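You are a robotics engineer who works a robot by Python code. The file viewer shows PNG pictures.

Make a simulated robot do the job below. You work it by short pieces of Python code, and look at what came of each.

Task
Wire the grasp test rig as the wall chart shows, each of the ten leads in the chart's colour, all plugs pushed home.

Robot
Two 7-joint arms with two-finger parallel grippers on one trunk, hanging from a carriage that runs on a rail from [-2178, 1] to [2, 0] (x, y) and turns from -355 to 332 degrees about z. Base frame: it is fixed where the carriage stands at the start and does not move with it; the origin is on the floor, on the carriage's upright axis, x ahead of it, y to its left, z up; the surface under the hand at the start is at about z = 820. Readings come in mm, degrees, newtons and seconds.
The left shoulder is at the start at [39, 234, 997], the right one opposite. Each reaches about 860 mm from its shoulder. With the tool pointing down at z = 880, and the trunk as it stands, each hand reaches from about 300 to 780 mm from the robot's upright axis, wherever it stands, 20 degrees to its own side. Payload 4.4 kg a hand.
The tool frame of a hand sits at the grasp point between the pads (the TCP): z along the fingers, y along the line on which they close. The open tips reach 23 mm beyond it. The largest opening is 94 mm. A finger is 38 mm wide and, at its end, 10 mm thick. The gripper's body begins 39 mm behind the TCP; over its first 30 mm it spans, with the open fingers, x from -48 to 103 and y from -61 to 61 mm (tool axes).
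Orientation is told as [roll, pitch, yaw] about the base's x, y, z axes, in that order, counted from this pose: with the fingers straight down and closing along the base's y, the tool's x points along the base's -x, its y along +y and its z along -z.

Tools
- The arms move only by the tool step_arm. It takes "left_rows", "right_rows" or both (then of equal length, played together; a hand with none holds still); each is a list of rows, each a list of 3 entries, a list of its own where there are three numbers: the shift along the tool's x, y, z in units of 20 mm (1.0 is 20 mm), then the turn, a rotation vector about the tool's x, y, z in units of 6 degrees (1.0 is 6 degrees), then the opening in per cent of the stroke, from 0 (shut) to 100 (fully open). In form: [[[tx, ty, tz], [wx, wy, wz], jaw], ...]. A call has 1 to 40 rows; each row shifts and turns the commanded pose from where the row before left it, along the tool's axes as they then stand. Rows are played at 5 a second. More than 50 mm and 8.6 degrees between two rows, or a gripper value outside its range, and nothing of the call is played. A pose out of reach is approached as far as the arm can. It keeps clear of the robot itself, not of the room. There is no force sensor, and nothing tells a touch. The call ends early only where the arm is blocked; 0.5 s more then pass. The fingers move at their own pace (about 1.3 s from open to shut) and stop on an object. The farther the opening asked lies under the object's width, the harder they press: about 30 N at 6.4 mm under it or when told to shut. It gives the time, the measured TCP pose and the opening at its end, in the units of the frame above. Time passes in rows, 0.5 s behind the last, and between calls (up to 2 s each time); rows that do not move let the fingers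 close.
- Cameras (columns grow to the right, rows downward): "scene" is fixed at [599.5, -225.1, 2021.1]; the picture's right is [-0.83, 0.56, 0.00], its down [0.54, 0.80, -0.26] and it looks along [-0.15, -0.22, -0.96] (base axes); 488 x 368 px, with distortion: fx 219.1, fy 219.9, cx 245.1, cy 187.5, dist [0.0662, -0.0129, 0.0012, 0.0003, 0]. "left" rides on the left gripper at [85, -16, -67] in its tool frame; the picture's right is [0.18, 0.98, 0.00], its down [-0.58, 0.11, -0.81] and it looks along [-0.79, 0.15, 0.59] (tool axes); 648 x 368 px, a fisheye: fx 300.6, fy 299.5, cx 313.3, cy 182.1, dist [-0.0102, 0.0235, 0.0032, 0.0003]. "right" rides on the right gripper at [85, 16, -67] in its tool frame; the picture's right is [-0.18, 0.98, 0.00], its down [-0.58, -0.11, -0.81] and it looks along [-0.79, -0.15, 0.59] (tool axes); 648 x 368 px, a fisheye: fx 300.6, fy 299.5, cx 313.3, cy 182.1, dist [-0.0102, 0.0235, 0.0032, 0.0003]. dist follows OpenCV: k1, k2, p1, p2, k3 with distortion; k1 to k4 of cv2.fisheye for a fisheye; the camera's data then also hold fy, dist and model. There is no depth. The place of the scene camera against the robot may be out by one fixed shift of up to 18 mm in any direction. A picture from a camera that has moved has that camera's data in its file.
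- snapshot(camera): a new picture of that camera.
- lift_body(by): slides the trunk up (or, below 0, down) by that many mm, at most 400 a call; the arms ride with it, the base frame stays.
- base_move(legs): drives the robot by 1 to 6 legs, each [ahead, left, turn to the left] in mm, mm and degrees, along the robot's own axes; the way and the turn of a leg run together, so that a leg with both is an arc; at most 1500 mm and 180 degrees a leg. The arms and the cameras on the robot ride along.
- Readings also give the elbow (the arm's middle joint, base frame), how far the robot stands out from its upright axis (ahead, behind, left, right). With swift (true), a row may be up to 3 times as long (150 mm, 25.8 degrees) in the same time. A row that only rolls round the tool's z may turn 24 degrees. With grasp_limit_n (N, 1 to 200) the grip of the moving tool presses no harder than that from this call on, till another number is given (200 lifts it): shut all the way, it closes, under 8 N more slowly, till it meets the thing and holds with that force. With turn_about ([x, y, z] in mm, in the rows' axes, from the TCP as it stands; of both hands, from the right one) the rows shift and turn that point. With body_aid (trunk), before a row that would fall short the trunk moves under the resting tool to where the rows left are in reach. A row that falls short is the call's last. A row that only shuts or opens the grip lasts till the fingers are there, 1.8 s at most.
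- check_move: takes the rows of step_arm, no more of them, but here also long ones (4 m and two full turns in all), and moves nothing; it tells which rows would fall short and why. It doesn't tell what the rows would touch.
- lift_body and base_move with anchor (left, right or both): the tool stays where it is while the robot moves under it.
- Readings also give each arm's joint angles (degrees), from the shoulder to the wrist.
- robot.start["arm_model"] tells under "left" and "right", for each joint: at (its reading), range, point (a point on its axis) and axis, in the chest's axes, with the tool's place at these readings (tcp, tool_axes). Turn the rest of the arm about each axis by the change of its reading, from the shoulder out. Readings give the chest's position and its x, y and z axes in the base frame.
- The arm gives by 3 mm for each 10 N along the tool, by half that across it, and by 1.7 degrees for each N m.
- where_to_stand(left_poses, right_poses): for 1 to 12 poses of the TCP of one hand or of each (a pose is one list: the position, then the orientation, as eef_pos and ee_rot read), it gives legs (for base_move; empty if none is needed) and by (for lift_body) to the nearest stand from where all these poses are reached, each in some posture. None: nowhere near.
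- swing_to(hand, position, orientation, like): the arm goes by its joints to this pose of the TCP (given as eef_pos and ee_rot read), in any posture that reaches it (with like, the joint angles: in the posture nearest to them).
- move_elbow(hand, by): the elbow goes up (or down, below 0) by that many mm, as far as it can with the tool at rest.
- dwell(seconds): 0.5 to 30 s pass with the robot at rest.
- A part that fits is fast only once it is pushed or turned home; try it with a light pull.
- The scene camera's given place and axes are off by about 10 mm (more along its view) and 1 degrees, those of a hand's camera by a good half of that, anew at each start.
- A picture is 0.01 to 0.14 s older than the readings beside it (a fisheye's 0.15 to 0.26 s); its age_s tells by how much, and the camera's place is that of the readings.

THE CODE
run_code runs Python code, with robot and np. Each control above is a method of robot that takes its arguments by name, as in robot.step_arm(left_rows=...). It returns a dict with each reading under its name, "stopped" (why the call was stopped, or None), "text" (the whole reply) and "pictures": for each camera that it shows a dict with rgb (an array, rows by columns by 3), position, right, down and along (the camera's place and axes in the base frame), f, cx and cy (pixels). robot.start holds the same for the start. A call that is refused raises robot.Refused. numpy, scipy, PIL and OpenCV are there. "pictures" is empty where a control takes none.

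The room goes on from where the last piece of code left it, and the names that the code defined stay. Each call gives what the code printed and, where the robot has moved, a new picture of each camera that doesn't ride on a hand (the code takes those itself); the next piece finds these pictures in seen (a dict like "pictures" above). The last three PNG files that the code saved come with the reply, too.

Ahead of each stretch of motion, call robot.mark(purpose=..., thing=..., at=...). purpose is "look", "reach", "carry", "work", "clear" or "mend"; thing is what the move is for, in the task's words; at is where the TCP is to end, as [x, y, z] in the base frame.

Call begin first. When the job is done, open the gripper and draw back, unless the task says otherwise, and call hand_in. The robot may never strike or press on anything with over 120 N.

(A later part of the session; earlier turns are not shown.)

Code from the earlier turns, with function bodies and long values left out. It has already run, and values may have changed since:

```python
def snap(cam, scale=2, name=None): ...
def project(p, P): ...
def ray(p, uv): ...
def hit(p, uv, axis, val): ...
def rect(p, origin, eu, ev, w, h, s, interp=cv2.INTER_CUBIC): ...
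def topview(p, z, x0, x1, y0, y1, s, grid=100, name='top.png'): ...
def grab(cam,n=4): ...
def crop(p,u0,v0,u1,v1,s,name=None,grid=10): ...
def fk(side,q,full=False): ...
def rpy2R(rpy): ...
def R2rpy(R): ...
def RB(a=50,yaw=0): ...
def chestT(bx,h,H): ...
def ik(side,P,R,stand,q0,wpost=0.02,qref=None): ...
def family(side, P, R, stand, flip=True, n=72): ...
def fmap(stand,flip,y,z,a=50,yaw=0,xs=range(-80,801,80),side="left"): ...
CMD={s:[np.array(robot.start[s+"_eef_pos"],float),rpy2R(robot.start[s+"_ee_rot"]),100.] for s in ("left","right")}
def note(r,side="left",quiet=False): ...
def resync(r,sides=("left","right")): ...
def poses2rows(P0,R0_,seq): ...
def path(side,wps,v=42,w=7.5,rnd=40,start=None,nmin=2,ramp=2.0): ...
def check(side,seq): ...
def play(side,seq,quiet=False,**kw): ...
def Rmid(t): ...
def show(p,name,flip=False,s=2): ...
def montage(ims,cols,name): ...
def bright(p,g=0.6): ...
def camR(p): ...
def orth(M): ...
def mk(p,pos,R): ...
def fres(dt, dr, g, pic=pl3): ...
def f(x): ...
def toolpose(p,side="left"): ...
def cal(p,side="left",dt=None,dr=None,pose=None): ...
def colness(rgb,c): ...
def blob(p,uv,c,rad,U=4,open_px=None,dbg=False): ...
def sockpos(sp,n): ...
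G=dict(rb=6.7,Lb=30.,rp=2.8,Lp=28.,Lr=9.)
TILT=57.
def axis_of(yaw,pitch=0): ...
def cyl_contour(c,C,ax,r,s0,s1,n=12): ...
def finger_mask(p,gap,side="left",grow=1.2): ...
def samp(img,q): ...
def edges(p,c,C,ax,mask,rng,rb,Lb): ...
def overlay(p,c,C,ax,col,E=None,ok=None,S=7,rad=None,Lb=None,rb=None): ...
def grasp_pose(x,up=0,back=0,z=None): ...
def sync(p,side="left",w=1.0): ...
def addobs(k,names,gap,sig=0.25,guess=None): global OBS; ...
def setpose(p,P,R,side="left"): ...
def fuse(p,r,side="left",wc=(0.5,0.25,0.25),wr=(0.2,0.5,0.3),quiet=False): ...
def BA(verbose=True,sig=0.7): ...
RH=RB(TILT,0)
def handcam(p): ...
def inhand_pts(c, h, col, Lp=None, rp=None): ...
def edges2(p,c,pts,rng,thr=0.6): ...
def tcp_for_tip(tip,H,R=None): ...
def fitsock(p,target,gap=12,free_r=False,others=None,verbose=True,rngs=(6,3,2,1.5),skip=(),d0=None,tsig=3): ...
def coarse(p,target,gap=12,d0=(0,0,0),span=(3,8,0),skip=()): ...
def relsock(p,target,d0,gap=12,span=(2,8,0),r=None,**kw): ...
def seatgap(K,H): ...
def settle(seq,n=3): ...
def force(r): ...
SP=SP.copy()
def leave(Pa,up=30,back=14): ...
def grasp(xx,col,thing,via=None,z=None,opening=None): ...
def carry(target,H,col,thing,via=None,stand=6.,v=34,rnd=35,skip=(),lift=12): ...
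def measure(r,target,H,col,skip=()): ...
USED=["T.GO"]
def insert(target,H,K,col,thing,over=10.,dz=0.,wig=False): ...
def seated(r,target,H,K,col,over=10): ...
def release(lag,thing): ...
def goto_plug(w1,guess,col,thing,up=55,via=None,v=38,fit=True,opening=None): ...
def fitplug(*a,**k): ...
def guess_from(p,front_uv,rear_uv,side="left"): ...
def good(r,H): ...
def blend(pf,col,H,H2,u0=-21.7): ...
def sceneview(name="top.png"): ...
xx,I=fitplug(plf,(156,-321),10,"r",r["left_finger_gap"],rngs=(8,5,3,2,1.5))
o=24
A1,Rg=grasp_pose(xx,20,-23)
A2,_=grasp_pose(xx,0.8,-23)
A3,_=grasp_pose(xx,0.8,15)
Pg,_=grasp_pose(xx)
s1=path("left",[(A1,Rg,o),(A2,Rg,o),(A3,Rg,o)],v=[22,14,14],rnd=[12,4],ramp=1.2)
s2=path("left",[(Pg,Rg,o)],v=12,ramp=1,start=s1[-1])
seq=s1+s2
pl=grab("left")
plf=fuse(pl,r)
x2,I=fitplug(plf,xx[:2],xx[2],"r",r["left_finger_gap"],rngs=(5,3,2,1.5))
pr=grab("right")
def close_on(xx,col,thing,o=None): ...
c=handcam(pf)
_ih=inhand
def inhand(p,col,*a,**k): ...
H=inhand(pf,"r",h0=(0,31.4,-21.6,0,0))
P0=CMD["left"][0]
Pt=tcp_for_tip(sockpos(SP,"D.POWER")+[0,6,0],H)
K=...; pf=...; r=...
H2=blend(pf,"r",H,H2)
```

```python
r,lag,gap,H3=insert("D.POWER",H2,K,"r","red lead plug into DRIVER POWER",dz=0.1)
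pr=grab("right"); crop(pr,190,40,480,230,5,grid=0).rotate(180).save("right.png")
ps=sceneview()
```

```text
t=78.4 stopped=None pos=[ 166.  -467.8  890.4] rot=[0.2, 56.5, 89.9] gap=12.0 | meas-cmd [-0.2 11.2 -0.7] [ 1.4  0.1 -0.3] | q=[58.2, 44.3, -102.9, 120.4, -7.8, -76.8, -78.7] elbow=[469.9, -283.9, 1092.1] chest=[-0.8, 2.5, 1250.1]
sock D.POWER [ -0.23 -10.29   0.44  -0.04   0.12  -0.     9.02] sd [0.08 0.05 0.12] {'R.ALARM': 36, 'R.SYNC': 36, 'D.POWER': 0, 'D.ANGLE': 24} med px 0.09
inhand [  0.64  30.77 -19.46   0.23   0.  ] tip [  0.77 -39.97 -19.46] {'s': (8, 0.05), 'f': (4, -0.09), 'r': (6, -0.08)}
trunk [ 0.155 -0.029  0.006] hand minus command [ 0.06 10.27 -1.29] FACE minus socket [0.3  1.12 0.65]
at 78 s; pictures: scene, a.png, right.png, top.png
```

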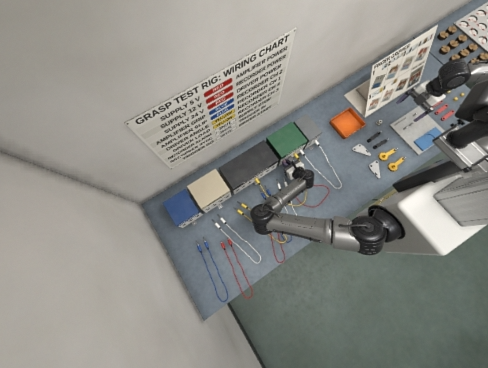

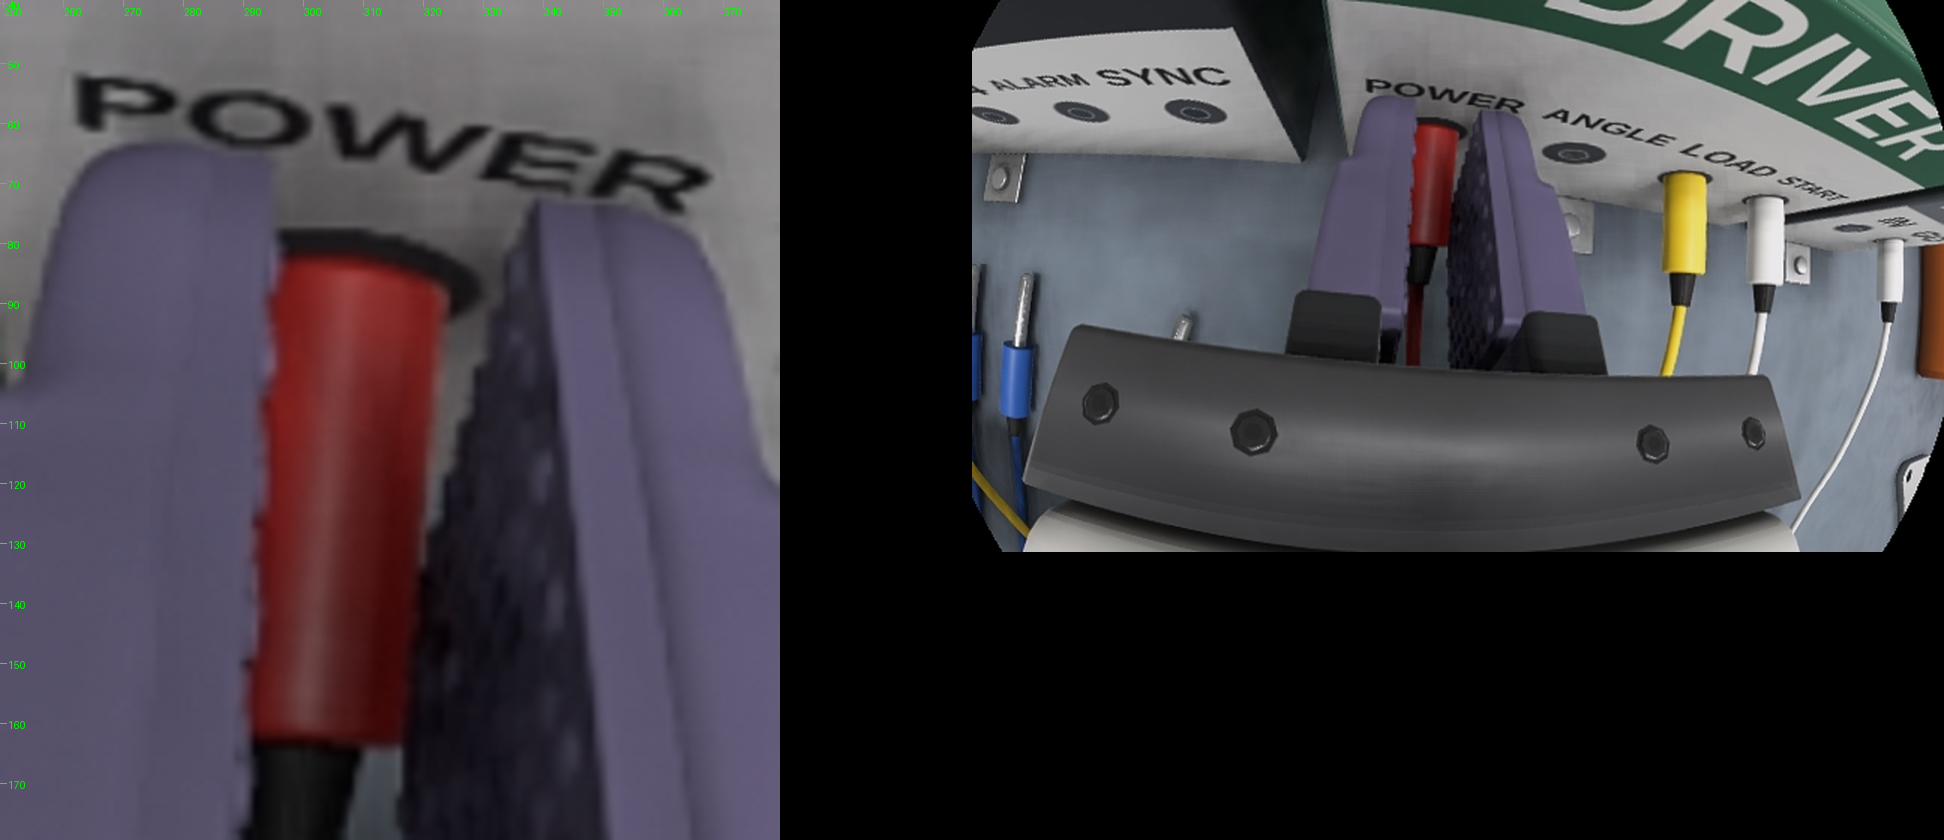

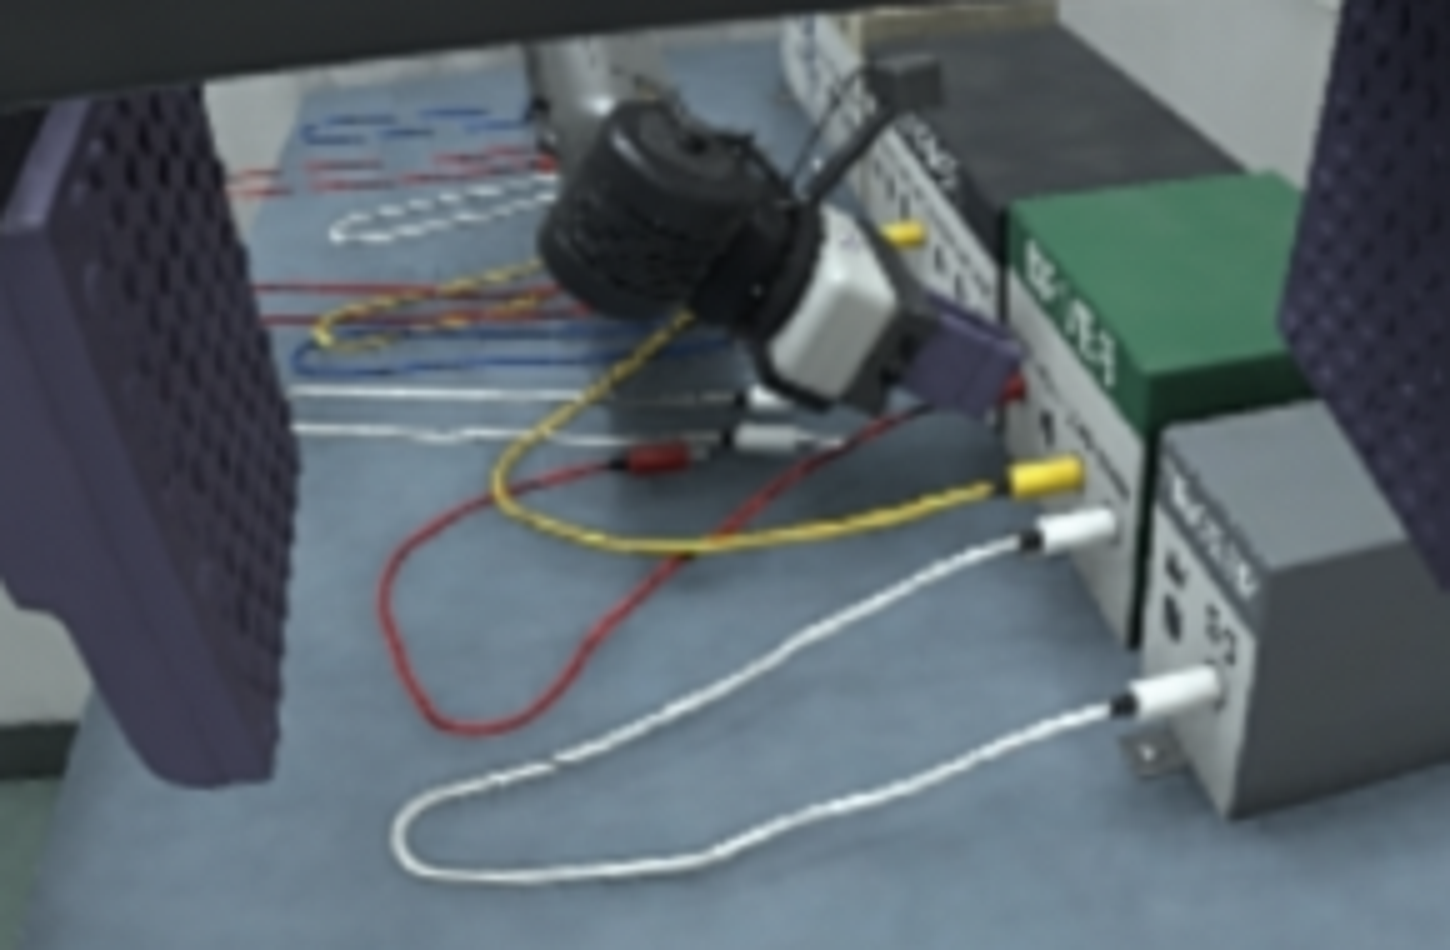

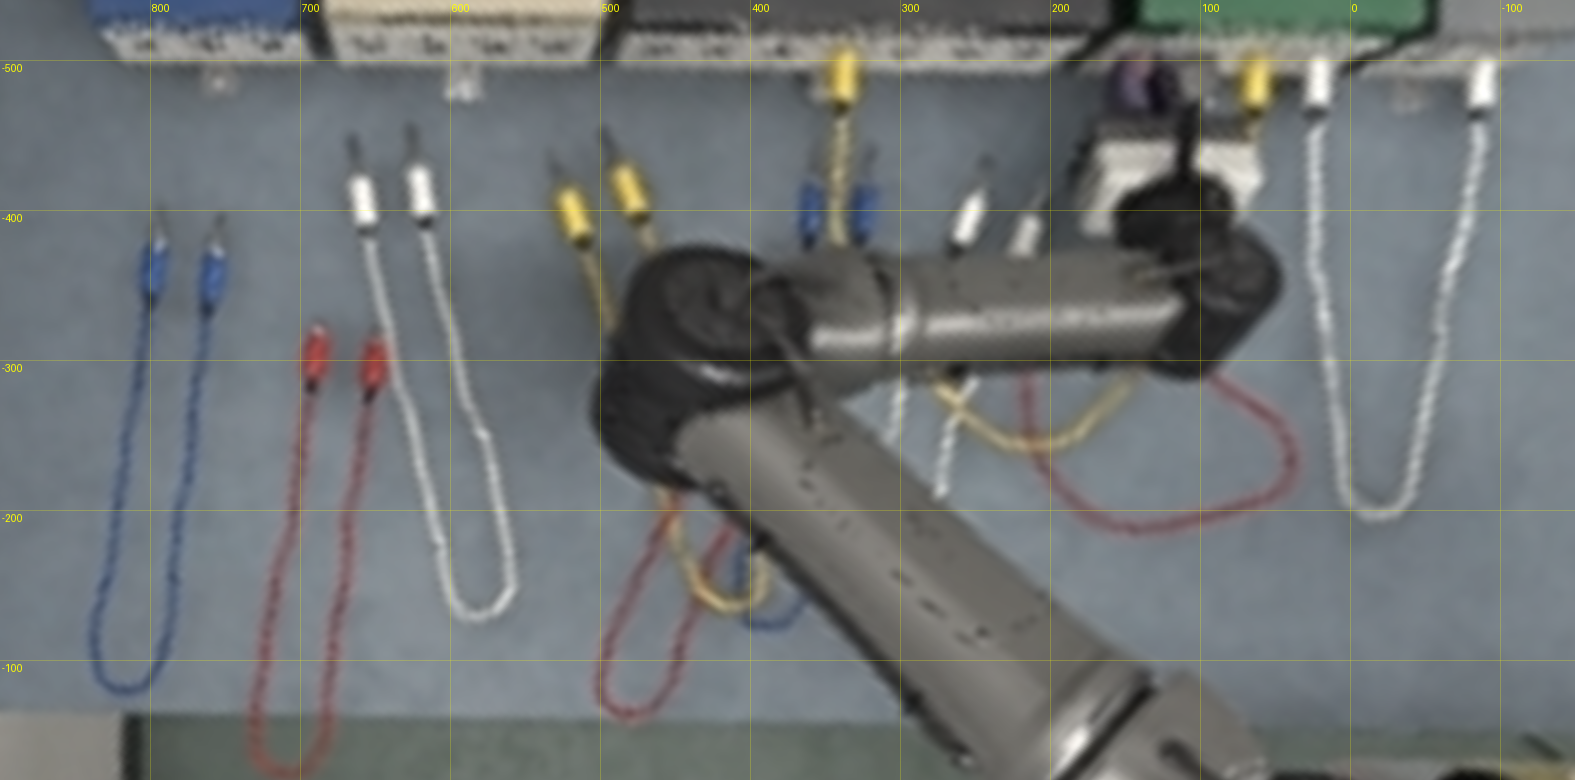

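```python
pA=grab("left",6)
def wiggle(more=1.5):
    B,R=CMD["left"][0].copy()+[0,-more,0],CMD["left"][1]
    return play("left",settle([(B+o,R,0) for o in ([0,0,1.4],[0.8,0,0],[0,0,-1.6],[-0.8,0,-0.5],[0,0,0])],3))
r=wiggle()
r,lag,gap,H4=seated(r,"D.POWER",H3,K,"r")
pB=grab("left",6)
montage([crop(q,280,65,340,105,14) for q in (pA,pB)],2,"a.png")
```

```text
t=80.1 stopped=None pos=[ 166.1 -467.9  890.3] rot=[0.3, 56.6, 89.9] gap=12.0 | meas-cmd [-0.1 12.6 -0.8] [ 1.3  0.2 -0.4] | q=[58.2, 44.3, -102.8, 120.3, -7.6, -76.5, -78.8] elbow=[469.9, -283.9, 1092.1] chest=[-0.9, 2.8, 1250.1]
sock D.POWER [ -0.29 -11.67   0.58  -0.05   0.1   -0.01   9.  ] sd [0.08 0.05 0.12] {'R.ALARM': 36, 'R.SYNC': 36, 'D.POWER': 0, 'D.ANGLE': 25} med px 0.11
inhand [  0.72  30.56 -18.89   0.15   0.  ] tip [  0.81 -39.76 -18.89] {'s': (8, -0.01), 'f': (4, -0.05), 'r': (6, -0.06)}
trunk [ 0.172 -0.024  0.006] hand minus command [ 0.13 11.65 -1.43] FACE minus socket [0.37 1.21 1.08]
at 80 s; pictures: scene, a.png
```

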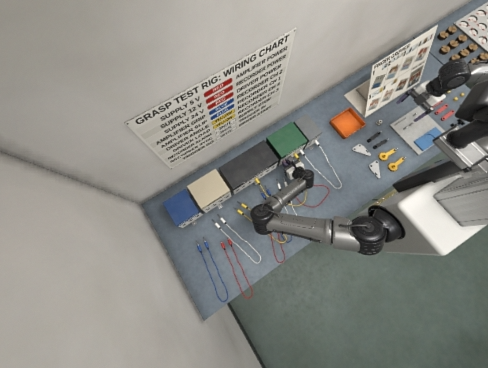

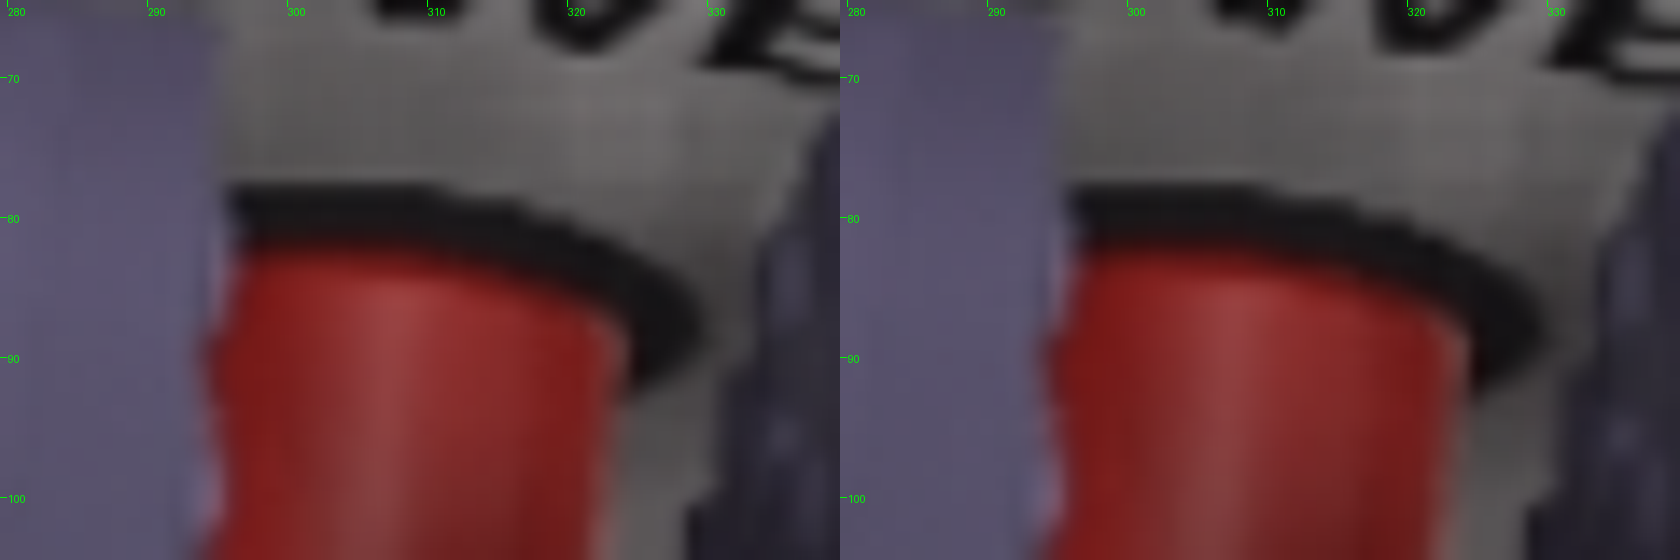

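```python
B,R=CMD["left"][0].copy(),CMD["left"][1]
r=play("left",settle([(B+[0,1.0,2.2],R,0)],3))
r,lag,gap,H4=seated(r,"D.POWER",H3,K,"r")
pC=grab("left",6)
montage([crop(q,280,65,340,105,14) for q in (pB,pC)],2,"a.png")
```

```text
t=81.0 stopped=None pos=[ 166.  -468.   890.5] rot=[0.1, 56.1, 89.8] gap=12.0 | meas-cmd [-0.2 11.5 -2.8] [ 1.8  0.1 -0.3] | q=[58.3, 44.4, -102.8, 120.4, -7.3, -76.6, -78.9] elbow=[474.3, -285.5, 1092.2] chest=[-1.0, 2.5, 1250.0]
sock D.POWER [ -0.24 -10.53   2.53  -0.03   0.1    0.05   9.01] sd [0.08 0.05 0.12] {'R.ALARM': 36, 'R.SYNC': 36, 'D.POWER': 0, 'D.ANGLE': 24} med px 0.11
inhand [  0.73  30.55 -18.87   0.13   0.  ] tip [  0.8  -39.75 -18.87] {'s': (8, -0.0), 'f': (4, -0.05), 'r': (6, -0.07)}
trunk [ 0.16  -0.018  0.006] hand minus command [ 0.07 10.51 -3.38] FACE minus socket [0.37 1.21 1.14]
at 81 s; pictures: scene, a.png
```

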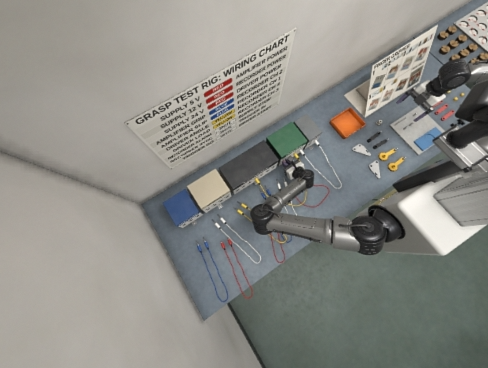

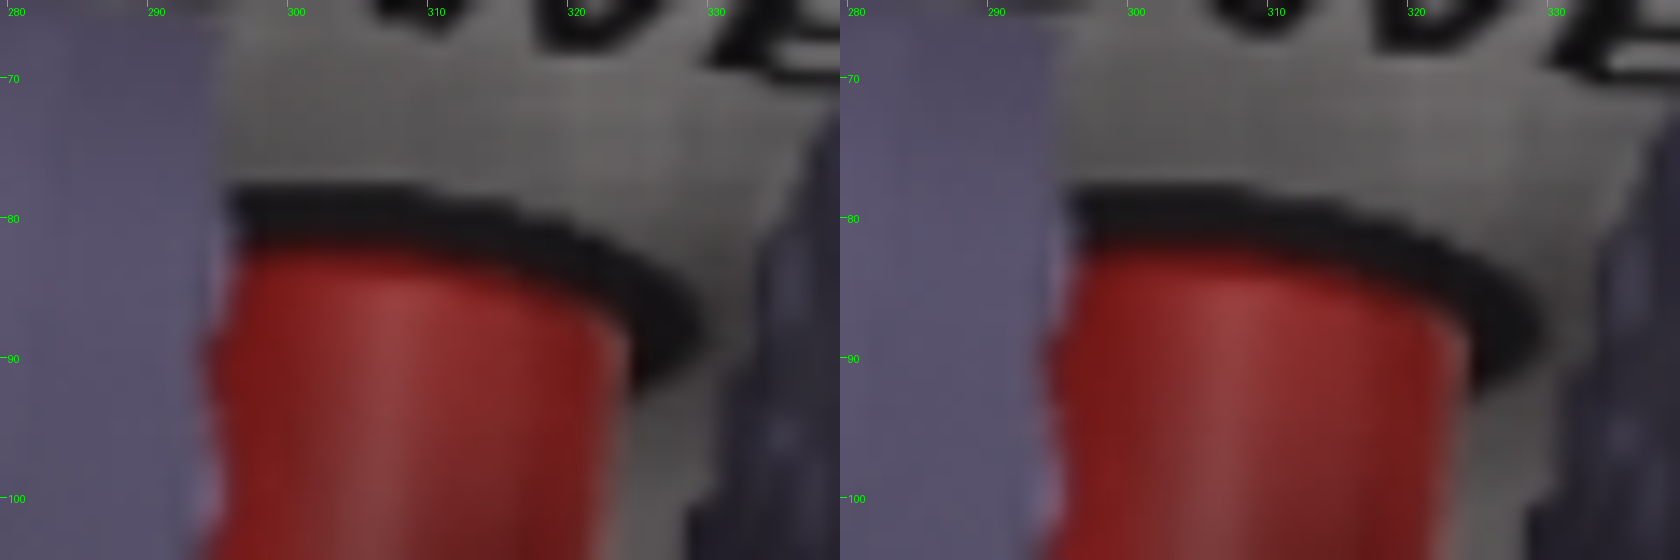

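```python
P0=CMD["left"][0].copy(); Pa=P0+lag
robot.mark(purpose="work",thing="light pull on the plug in DRIVER POWER",at=[float(v) for v in Pa])
Pp=Pa+[0,8,-0.8]
r=play("left",settle([((P0+Pa)/2,RB(TILT+.4),0),(Pa,RB(TILT-.2),0),((Pa+Pp)/2,RB(TILT-.6),0),(Pp,RB(TILT-.9),0)],3))
r,lag,gap,H4=seated(r,"D.POWER",H3,K,"r")
pD=grab("left",6)
montage([crop(q,280,65,340,105,14) for q in (pC,pD)],2,"a.png")
```

```text
t=82.5 stopped=None pos=[ 167.  -467.2  890.5] rot=[0.6, 56.5, 90.2] gap=12.0 | meas-cmd [ 0.8 -6.3  1.4] [-0.4  0.3 -0.3] | q=[57.4, 44.6, -102.8, 121.1, -8.1, -77.3, -78.6] elbow=[472.0, -282.7, 1091.0] chest=[-0.8, -1.8, 1249.8]
sock D.POWER [-0.23  6.6  -1.83 -0.08  0.05 -0.06  9.01] sd [0.07 0.05 0.11] {'R.ALARM': 36, 'R.SYNC': 36, 'D.POWER': 0, 'D.ANGLE': 24} med px 0.11
inhand [  0.67  30.68 -19.3    0.1    0.  ] tip [  0.72 -39.88 -19.3 ] {'s': (8, -0.02), 'f': (4, -0.12), 'r': (6, -0.11)}
trunk [-0.074  0.012 -0.   ] hand minus command [ 0.06 -6.63  0.98] FACE minus socket [0.33 2.33 1.08]
at 83 s; pictures: scene, a.png
```

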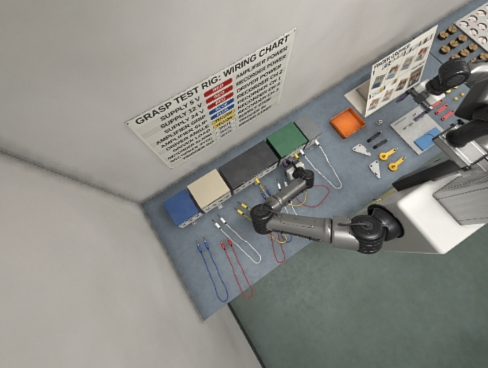

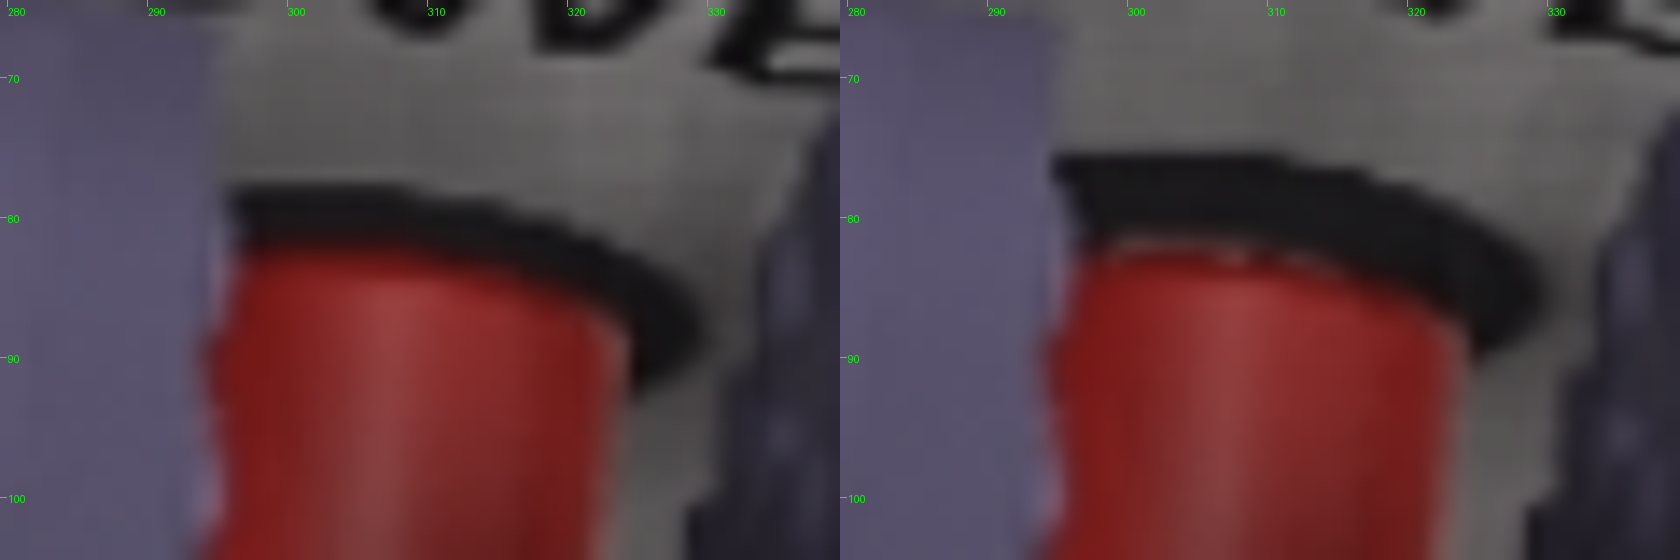

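```python
P0=CMD["left"][0].copy(); Pa=P0+lag; B=Pa+[0,-1.2-12,-0.5]
robot.mark(purpose="work",thing="red lead plug home in DRIVER POWER",at=[float(v) for v in Pa+[0,-1.5,0]])
seq=[(Pa,RB(TILT-.3),0),((Pa+B)/2,RB(TILT+.2),0),(B,RB(TILT+.7),0)]+[(B+[dx,0,dz],RB(TILT+.7+dp),0) for dx,dz,dp in [(0,1.3,0),(0.8,0,0.5),(0,-1.5,0),(-0.8,-2.4,-.5),(0,0,0)]]
r=play("left",settle(seq,3))
r,lag,gap,H4=seated(r,"D.POWER",H3,K,"r")
pE=grab("left",6)
montage([crop(q,280,65,340,105,14) for q in (pC,pE)],2,"a.png")
```

```text
t=84.8 stopped=None pos=[ 165.7 -468.8  888.3] rot=[0.1, 56.5, 89.9] gap=12.5 | meas-cmd [-0.6 12.  -1.3] [ 1.2  0.1 -0.2] | q=[58.2, 44.0, -103.3, 119.9, -7.9, -76.8, -78.3] elbow=[468.9, -287.3, 1091.8] chest=[-0.8, 3.0, 1251.6]
sock D.POWER [ -0.03 -11.77   0.74  -0.07   0.04  -0.04   9.  ] sd [0.07 0.04 0.11] {'R.ALARM': 36, 'R.SYNC': 36, 'D.POWER': 0, 'D.ANGLE': 24} med px 0.1
inhand [  0.34  30.1  -18.52   0.63   0.  ] tip [  0.69 -39.3  -18.52] {'s': (6, 0.15), 'f': (5, -0.18), 'r': (6, -0.05)}
trunk [ 0.166 -0.024  0.006] hand minus command [-0.14 11.74 -1.59] FACE minus socket [ 0.2   1.46 -0.24]
at 85 s; pictures: scene, a.png
```

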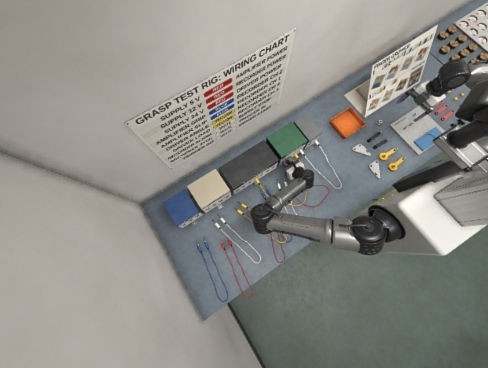

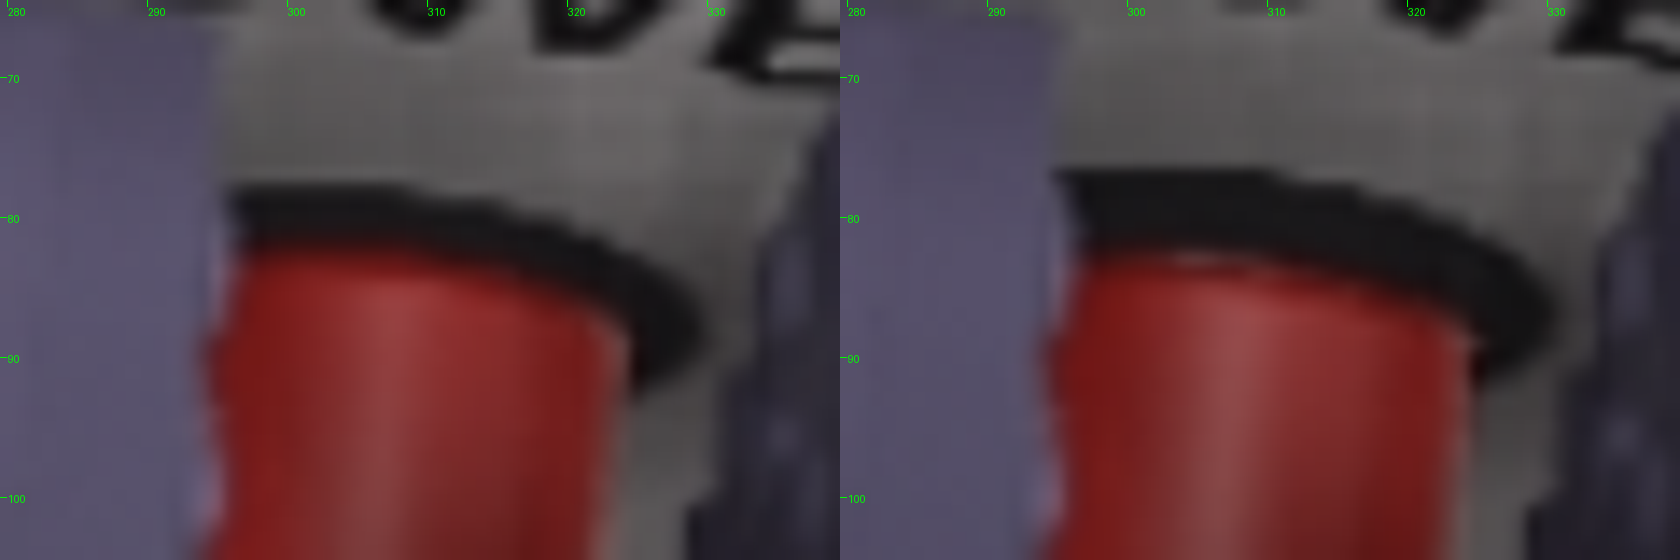

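```python
P0=CMD["left"][0].copy(); Pa=P0+lag+[0,0.5,0.8]
robot.mark(purpose="clear",thing="red lead plug in DRIVER POWER",at=[float(v) for v in Pa+[0,3,2]])
r=play("left",settle([((P0+Pa)/2,RB(TILT+.3),0),(Pa,RH,0),(Pa,RH,24),(Pa+[0,3,2.2],RH,24)],3))
pF=grab("left",8)
KF=relsock(pF,"D.POWER",K["d"],span=(2.25,4,0),r=r,skip=USED,gap=22.5); lag=K["S"]-KF["S"]
HF=inhand(pF,"r",h0=(0,33,-21,0,0),pin=False,usig=4)
print("hand minus command",lag.round(2),"FACE minus socket",seatgap(KF,HF))
montage([crop(pF,270,55,350,175,8),crop(pF,390,75,520,195,8)],2,"a.png")
```

```text
t=86.7 stopped=None pos=[ 166.4 -465.3  891.3] rot=[0.4, 57.0, 90.1] gap=22.4 | meas-cmd [0.2 0.2 0.3] [-0.   0.2 -0.2] | q=[57.7, 44.5, -103.3, 121.1, -8.7, -77.6, -78.2] elbow=[469.5, -284.8, 1089.2] chest=[-1.5, 0.2, 1251.6]
sock D.POWER [-0.57  0.37 -0.38 -0.08  0.09 -0.05  8.98] sd [0.08 0.05 0.12] {'R.ALARM': 36, 'R.SYNC': 36, 'D.POWER': 0, 'D.ANGLE': 20} med px 0.11
inhand [  0.4   32.79 -20.42  -0.06   0.  ] tip [  0.36 -41.99 -20.42] {'s': (8, 0.06), 'f': (6, 0.02), 'r': (6, -0.03)}
hand minus command [ 0.41 -0.39 -0.47] FACE minus socket [0.31 1.71 0.65]
at 87 s; pictures: scene
```

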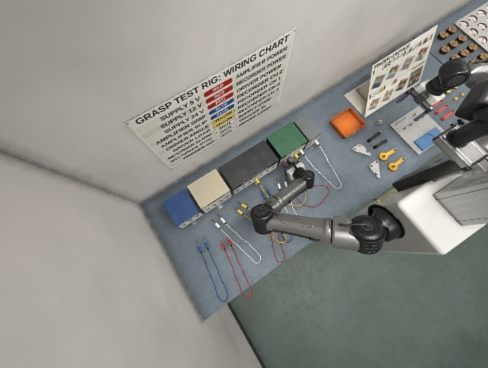

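```python
montage([crop(pF,270,55,350,175,8),crop(pF,420,95,570,215,8)],2,"a2.png")
pr=grab("right",8); crop(pr,215,105,285,160,14,grid=0).rotate(180).save("right.png")
```

```text
at 87 s; pictures: right.png
```

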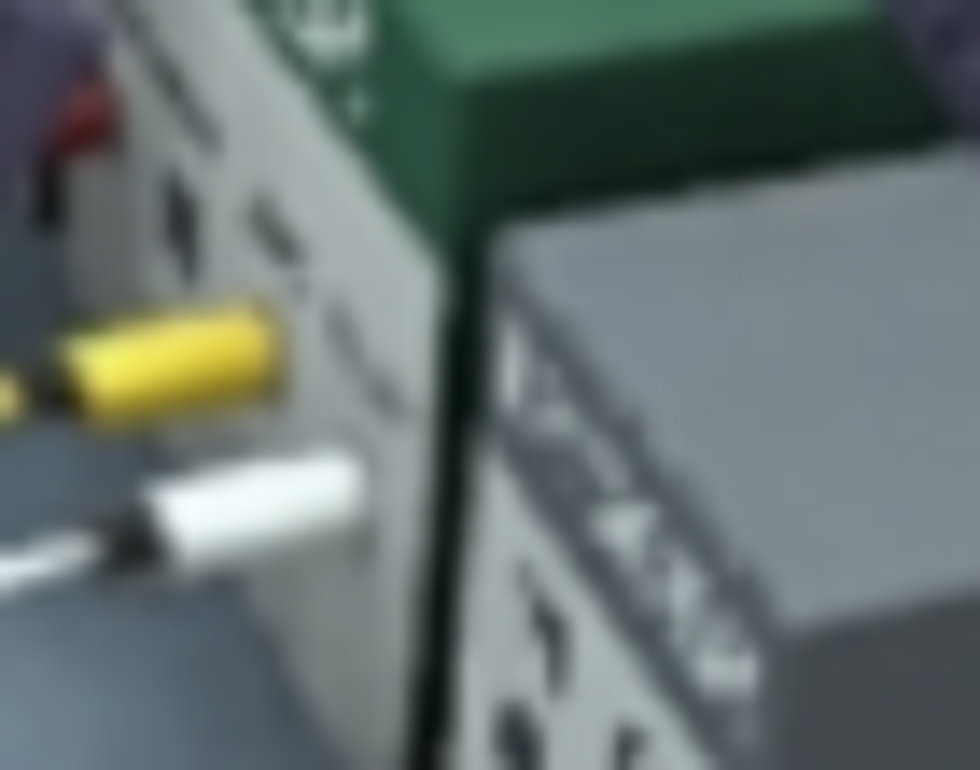

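```python
I=montage([crop(pF,270,55,350,175,8),crop(pF,420,95,570,215,8)],2,"tmp.jpg"); I.save("b.png"); print(I.size)
```

```text
(2400, 960)
at 87 s; pictures: none, as the robot has not moved
```

```python
I=montage([crop(pF,260,55,360,175,8),crop(pF,440,95,560,215,7)],2,"c.png"); print(I.size)
```

```text
(1680, 960)
at 87 s; pictures: c.png
```

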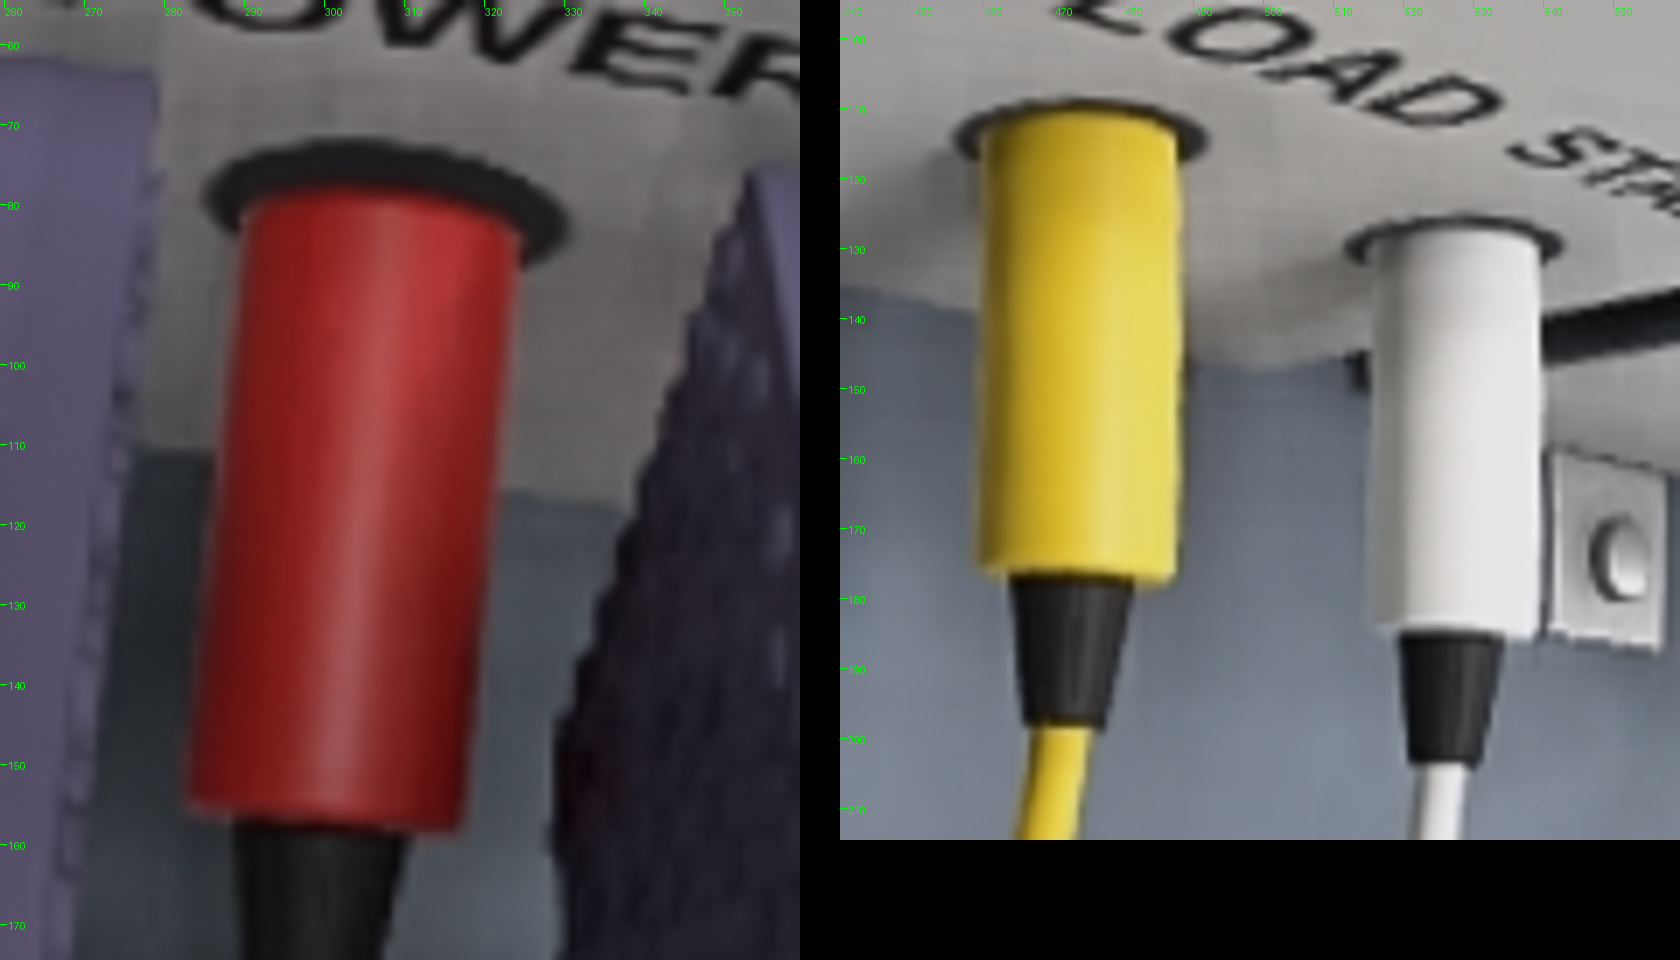

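```python
P0=CMD["left"][0].copy()
robot.mark(purpose="work",thing="red lead plug home in DRIVER POWER",at=[float(v) for v in P0+[0,-1.5,0]])
seq=[(P0,RH,0)]+[(P0+[0,-1.0-l,0.22*l],RB(TILT+0.12*l),0) for l in (3,6.5,10)]
r=play("left",settle(seq,3))
Pf=P0+lag
r,lag,gap,H4=seated(r,"D.POWER",HF,K,"r"); print("hand moved",(CMD["left"][0]+lag-Pf).round(2))
pG=grab("left",6)
montage([crop(q,280,60,340,105,14) for q in (pF,pG)],2,"a.png")
```

```text
t=88.7 stopped=None pos=[ 166.3 -465.6  891.1] rot=[0.2, 56.9, 90.3] gap=12.2 | meas-cmd [ 0.1 10.9 -2.1] [1.3 0.1 0.1] | q=[57.9, 44.3, -103.0, 120.7, -8.3, -77.5, -78.4] elbow=[468.7, -287.1, 1090.7] chest=[-1.9, 2.8, 1251.1]
sock D.POWER [ -0.29 -10.29   1.93  -0.08   0.12   0.05   9.01] sd [0.07 0.05 0.12] {'R.ALARM': 36, 'R.SYNC': 36, 'D.POWER': 0, 'D.ANGLE': 25} med px 0.11
inhand [  0.7   32.5  -19.62  -0.26   0.  ] tip [  0.55 -41.7  -19.62] {'s': (8, -0.04), 'f': (5, -0.06), 'r': (6, -0.09)}
trunk [ 0.149 -0.018  0.006] hand minus command [ 0.12 10.27 -2.78] FACE minus socket [0.44 1.71 1.27]
hand moved [-0.28 -0.34 -0.11]
at 89 s; pictures: scene, a.png
```

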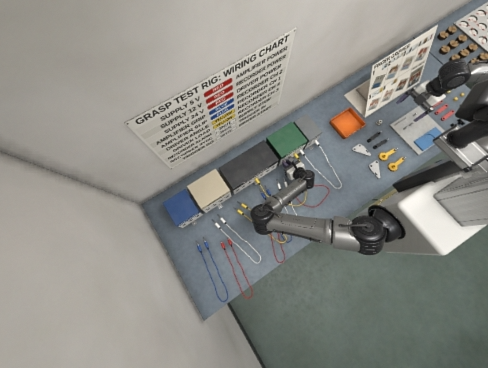

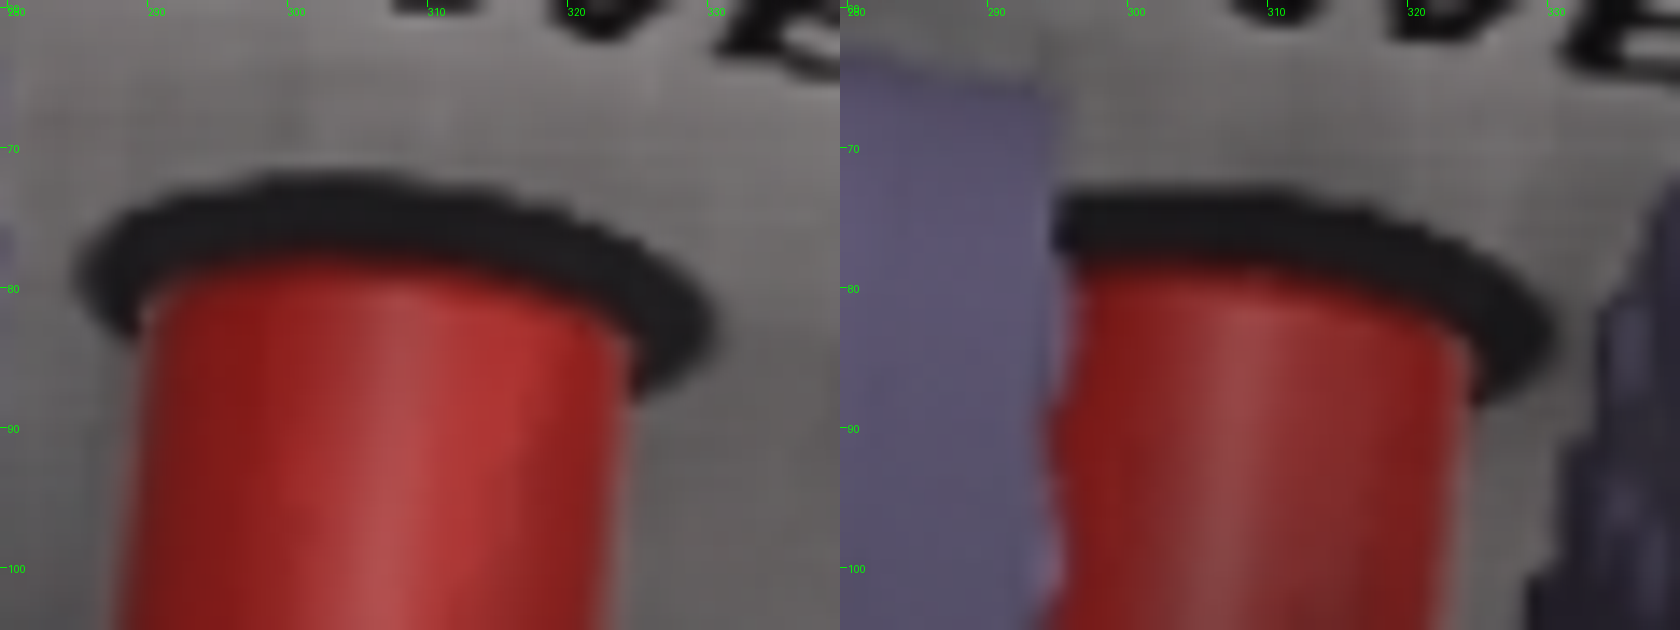

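```python
Pa=CMD["left"][0]+lag; B=Pa+[0,-13.5,0]; R=CMD["left"][1]
seq=[(B+[dx,0,dz],RB(TILT+1.4),0) for dx,dz in [(0,3.0),(0,4.8),(1.3,3.5),(1.3,1.5),(0,0.2),(-1.3,1.5),(-1.3,3.5),(0,2.2)]]
r=play("left",settle(seq,3))
r,lag,gap,H4=seated(r,"D.POWER",H4,K,"r"); print("hand moved",(CMD["left"][0]+lag-Pa).round(2))
pH=grab("left",6)
montage([crop(q,280,60,340,105,14) for q in (pG,pH)],2,"a.png")
```

```text
t=91.0 stopped=None pos=[ 166.6 -467.8  890.5] rot=[0.2, 56.8, 90.2] gap=12.2 | meas-cmd [ 0.3 12.  -2.1] [1.6 0.1 0. ] | q=[57.9, 44.2, -102.8, 120.3, -8.1, -77.2, -78.5] elbow=[468.7, -287.1, 1090.7] chest=[-1.7, 3.3, 1251.1]
sock D.POWER [ -0.39 -11.81   1.45  -0.07   0.1   -0.01   9.  ] sd [0.07 0.04 0.12] {'R.ALARM': 36, 'R.SYNC': 36, 'D.POWER': 0, 'D.ANGLE': 24} med px 0.1
inhand [  1.7   30.24 -12.29  -0.4    0.01] tip [  1.48 -39.44 -12.28] {'s': (8, 0.07), 'f': (5, -0.18), 'r': (5, -0.01)}
trunk [ 0.177 -0.029  0.006] hand minus command [ 0.23 11.78 -2.3 ] FACE minus socket [1.62 2.25 8.5 ]
hand moved [ 0.23 -1.72 -0.1 ]
at 91 s; pictures: scene, a.png
```

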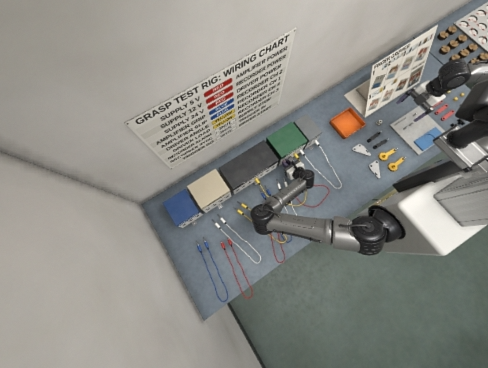

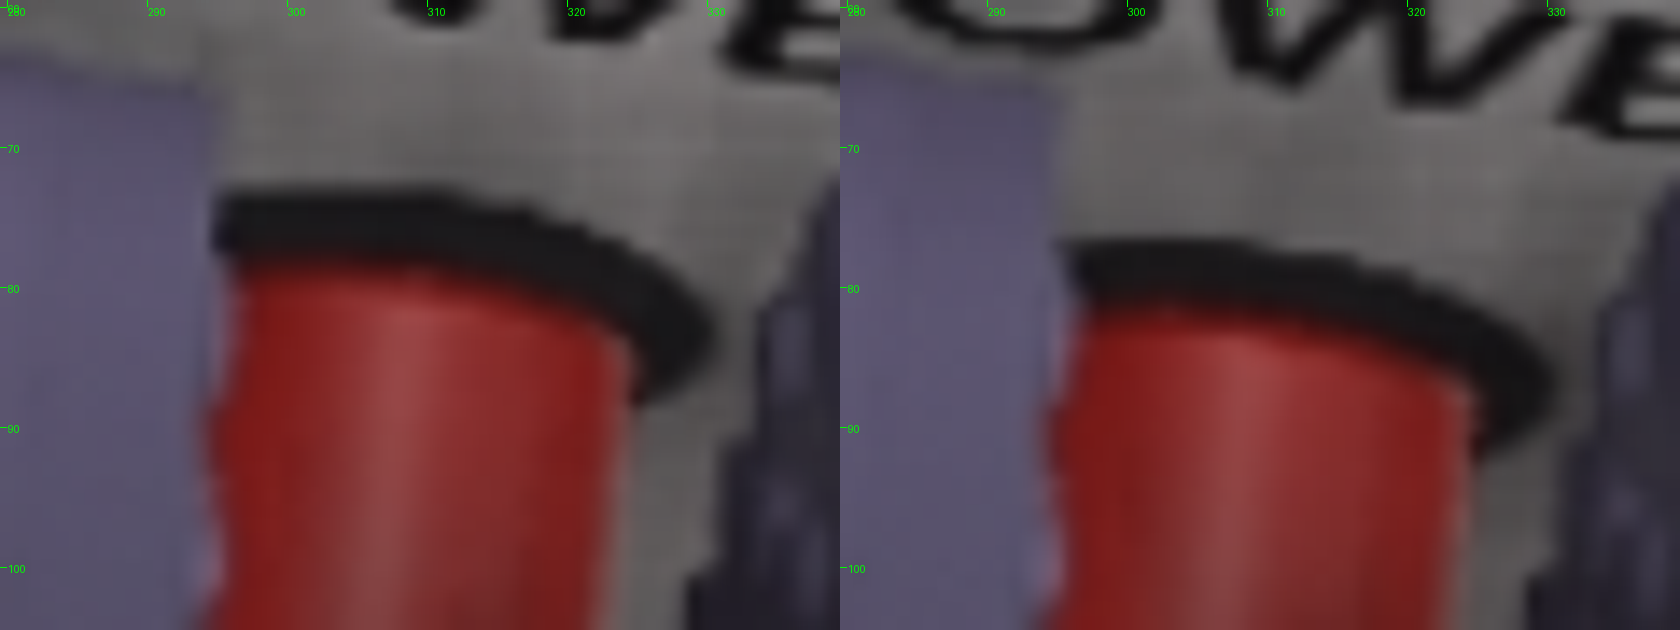

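```python
montage([crop(q,275,65,335,190,7) for q in (pA,pE,pG,pH)],4,"a.png")
for q,f0 in ((pA,30.8),(pE,30.1),(pG,32.5),(pH,31.1)):
    Hx=inhand(q,"r",h0=(0,f0,-20,0,0),pin=False,usig=4,rngs=(2,1.5,1.5))
```

```text
inhand [  0.63  30.77 -19.46   0.26   0.  ] tip [  0.78 -39.97 -19.46] {'s': (8, 0.06), 'f': (4, -0.05), 'r': (6, -0.04)}
inhand [  0.8   29.91 -17.76  -0.16   0.  ] tip [  0.71 -39.11 -17.76] {'s': (8, 0.02), 'f': (4, -0.11), 'r': (5, -0.02)}
inhand [  0.77  32.43 -19.15  -0.22  -0.  ] tip [  0.63 -41.63 -19.15] {'s': (8, -0.04), 'f': (4, -0.01), 'r': (6, -0.07)}
inhand [  0.42  31.23 -20.2   -0.14   0.  ] tip [  0.34 -40.43 -20.2 ] {'s': (8, 0.03), 'f': (5, 0.05), 'r': (6, -0.06)}
at 91 s; pictures: a.png
```

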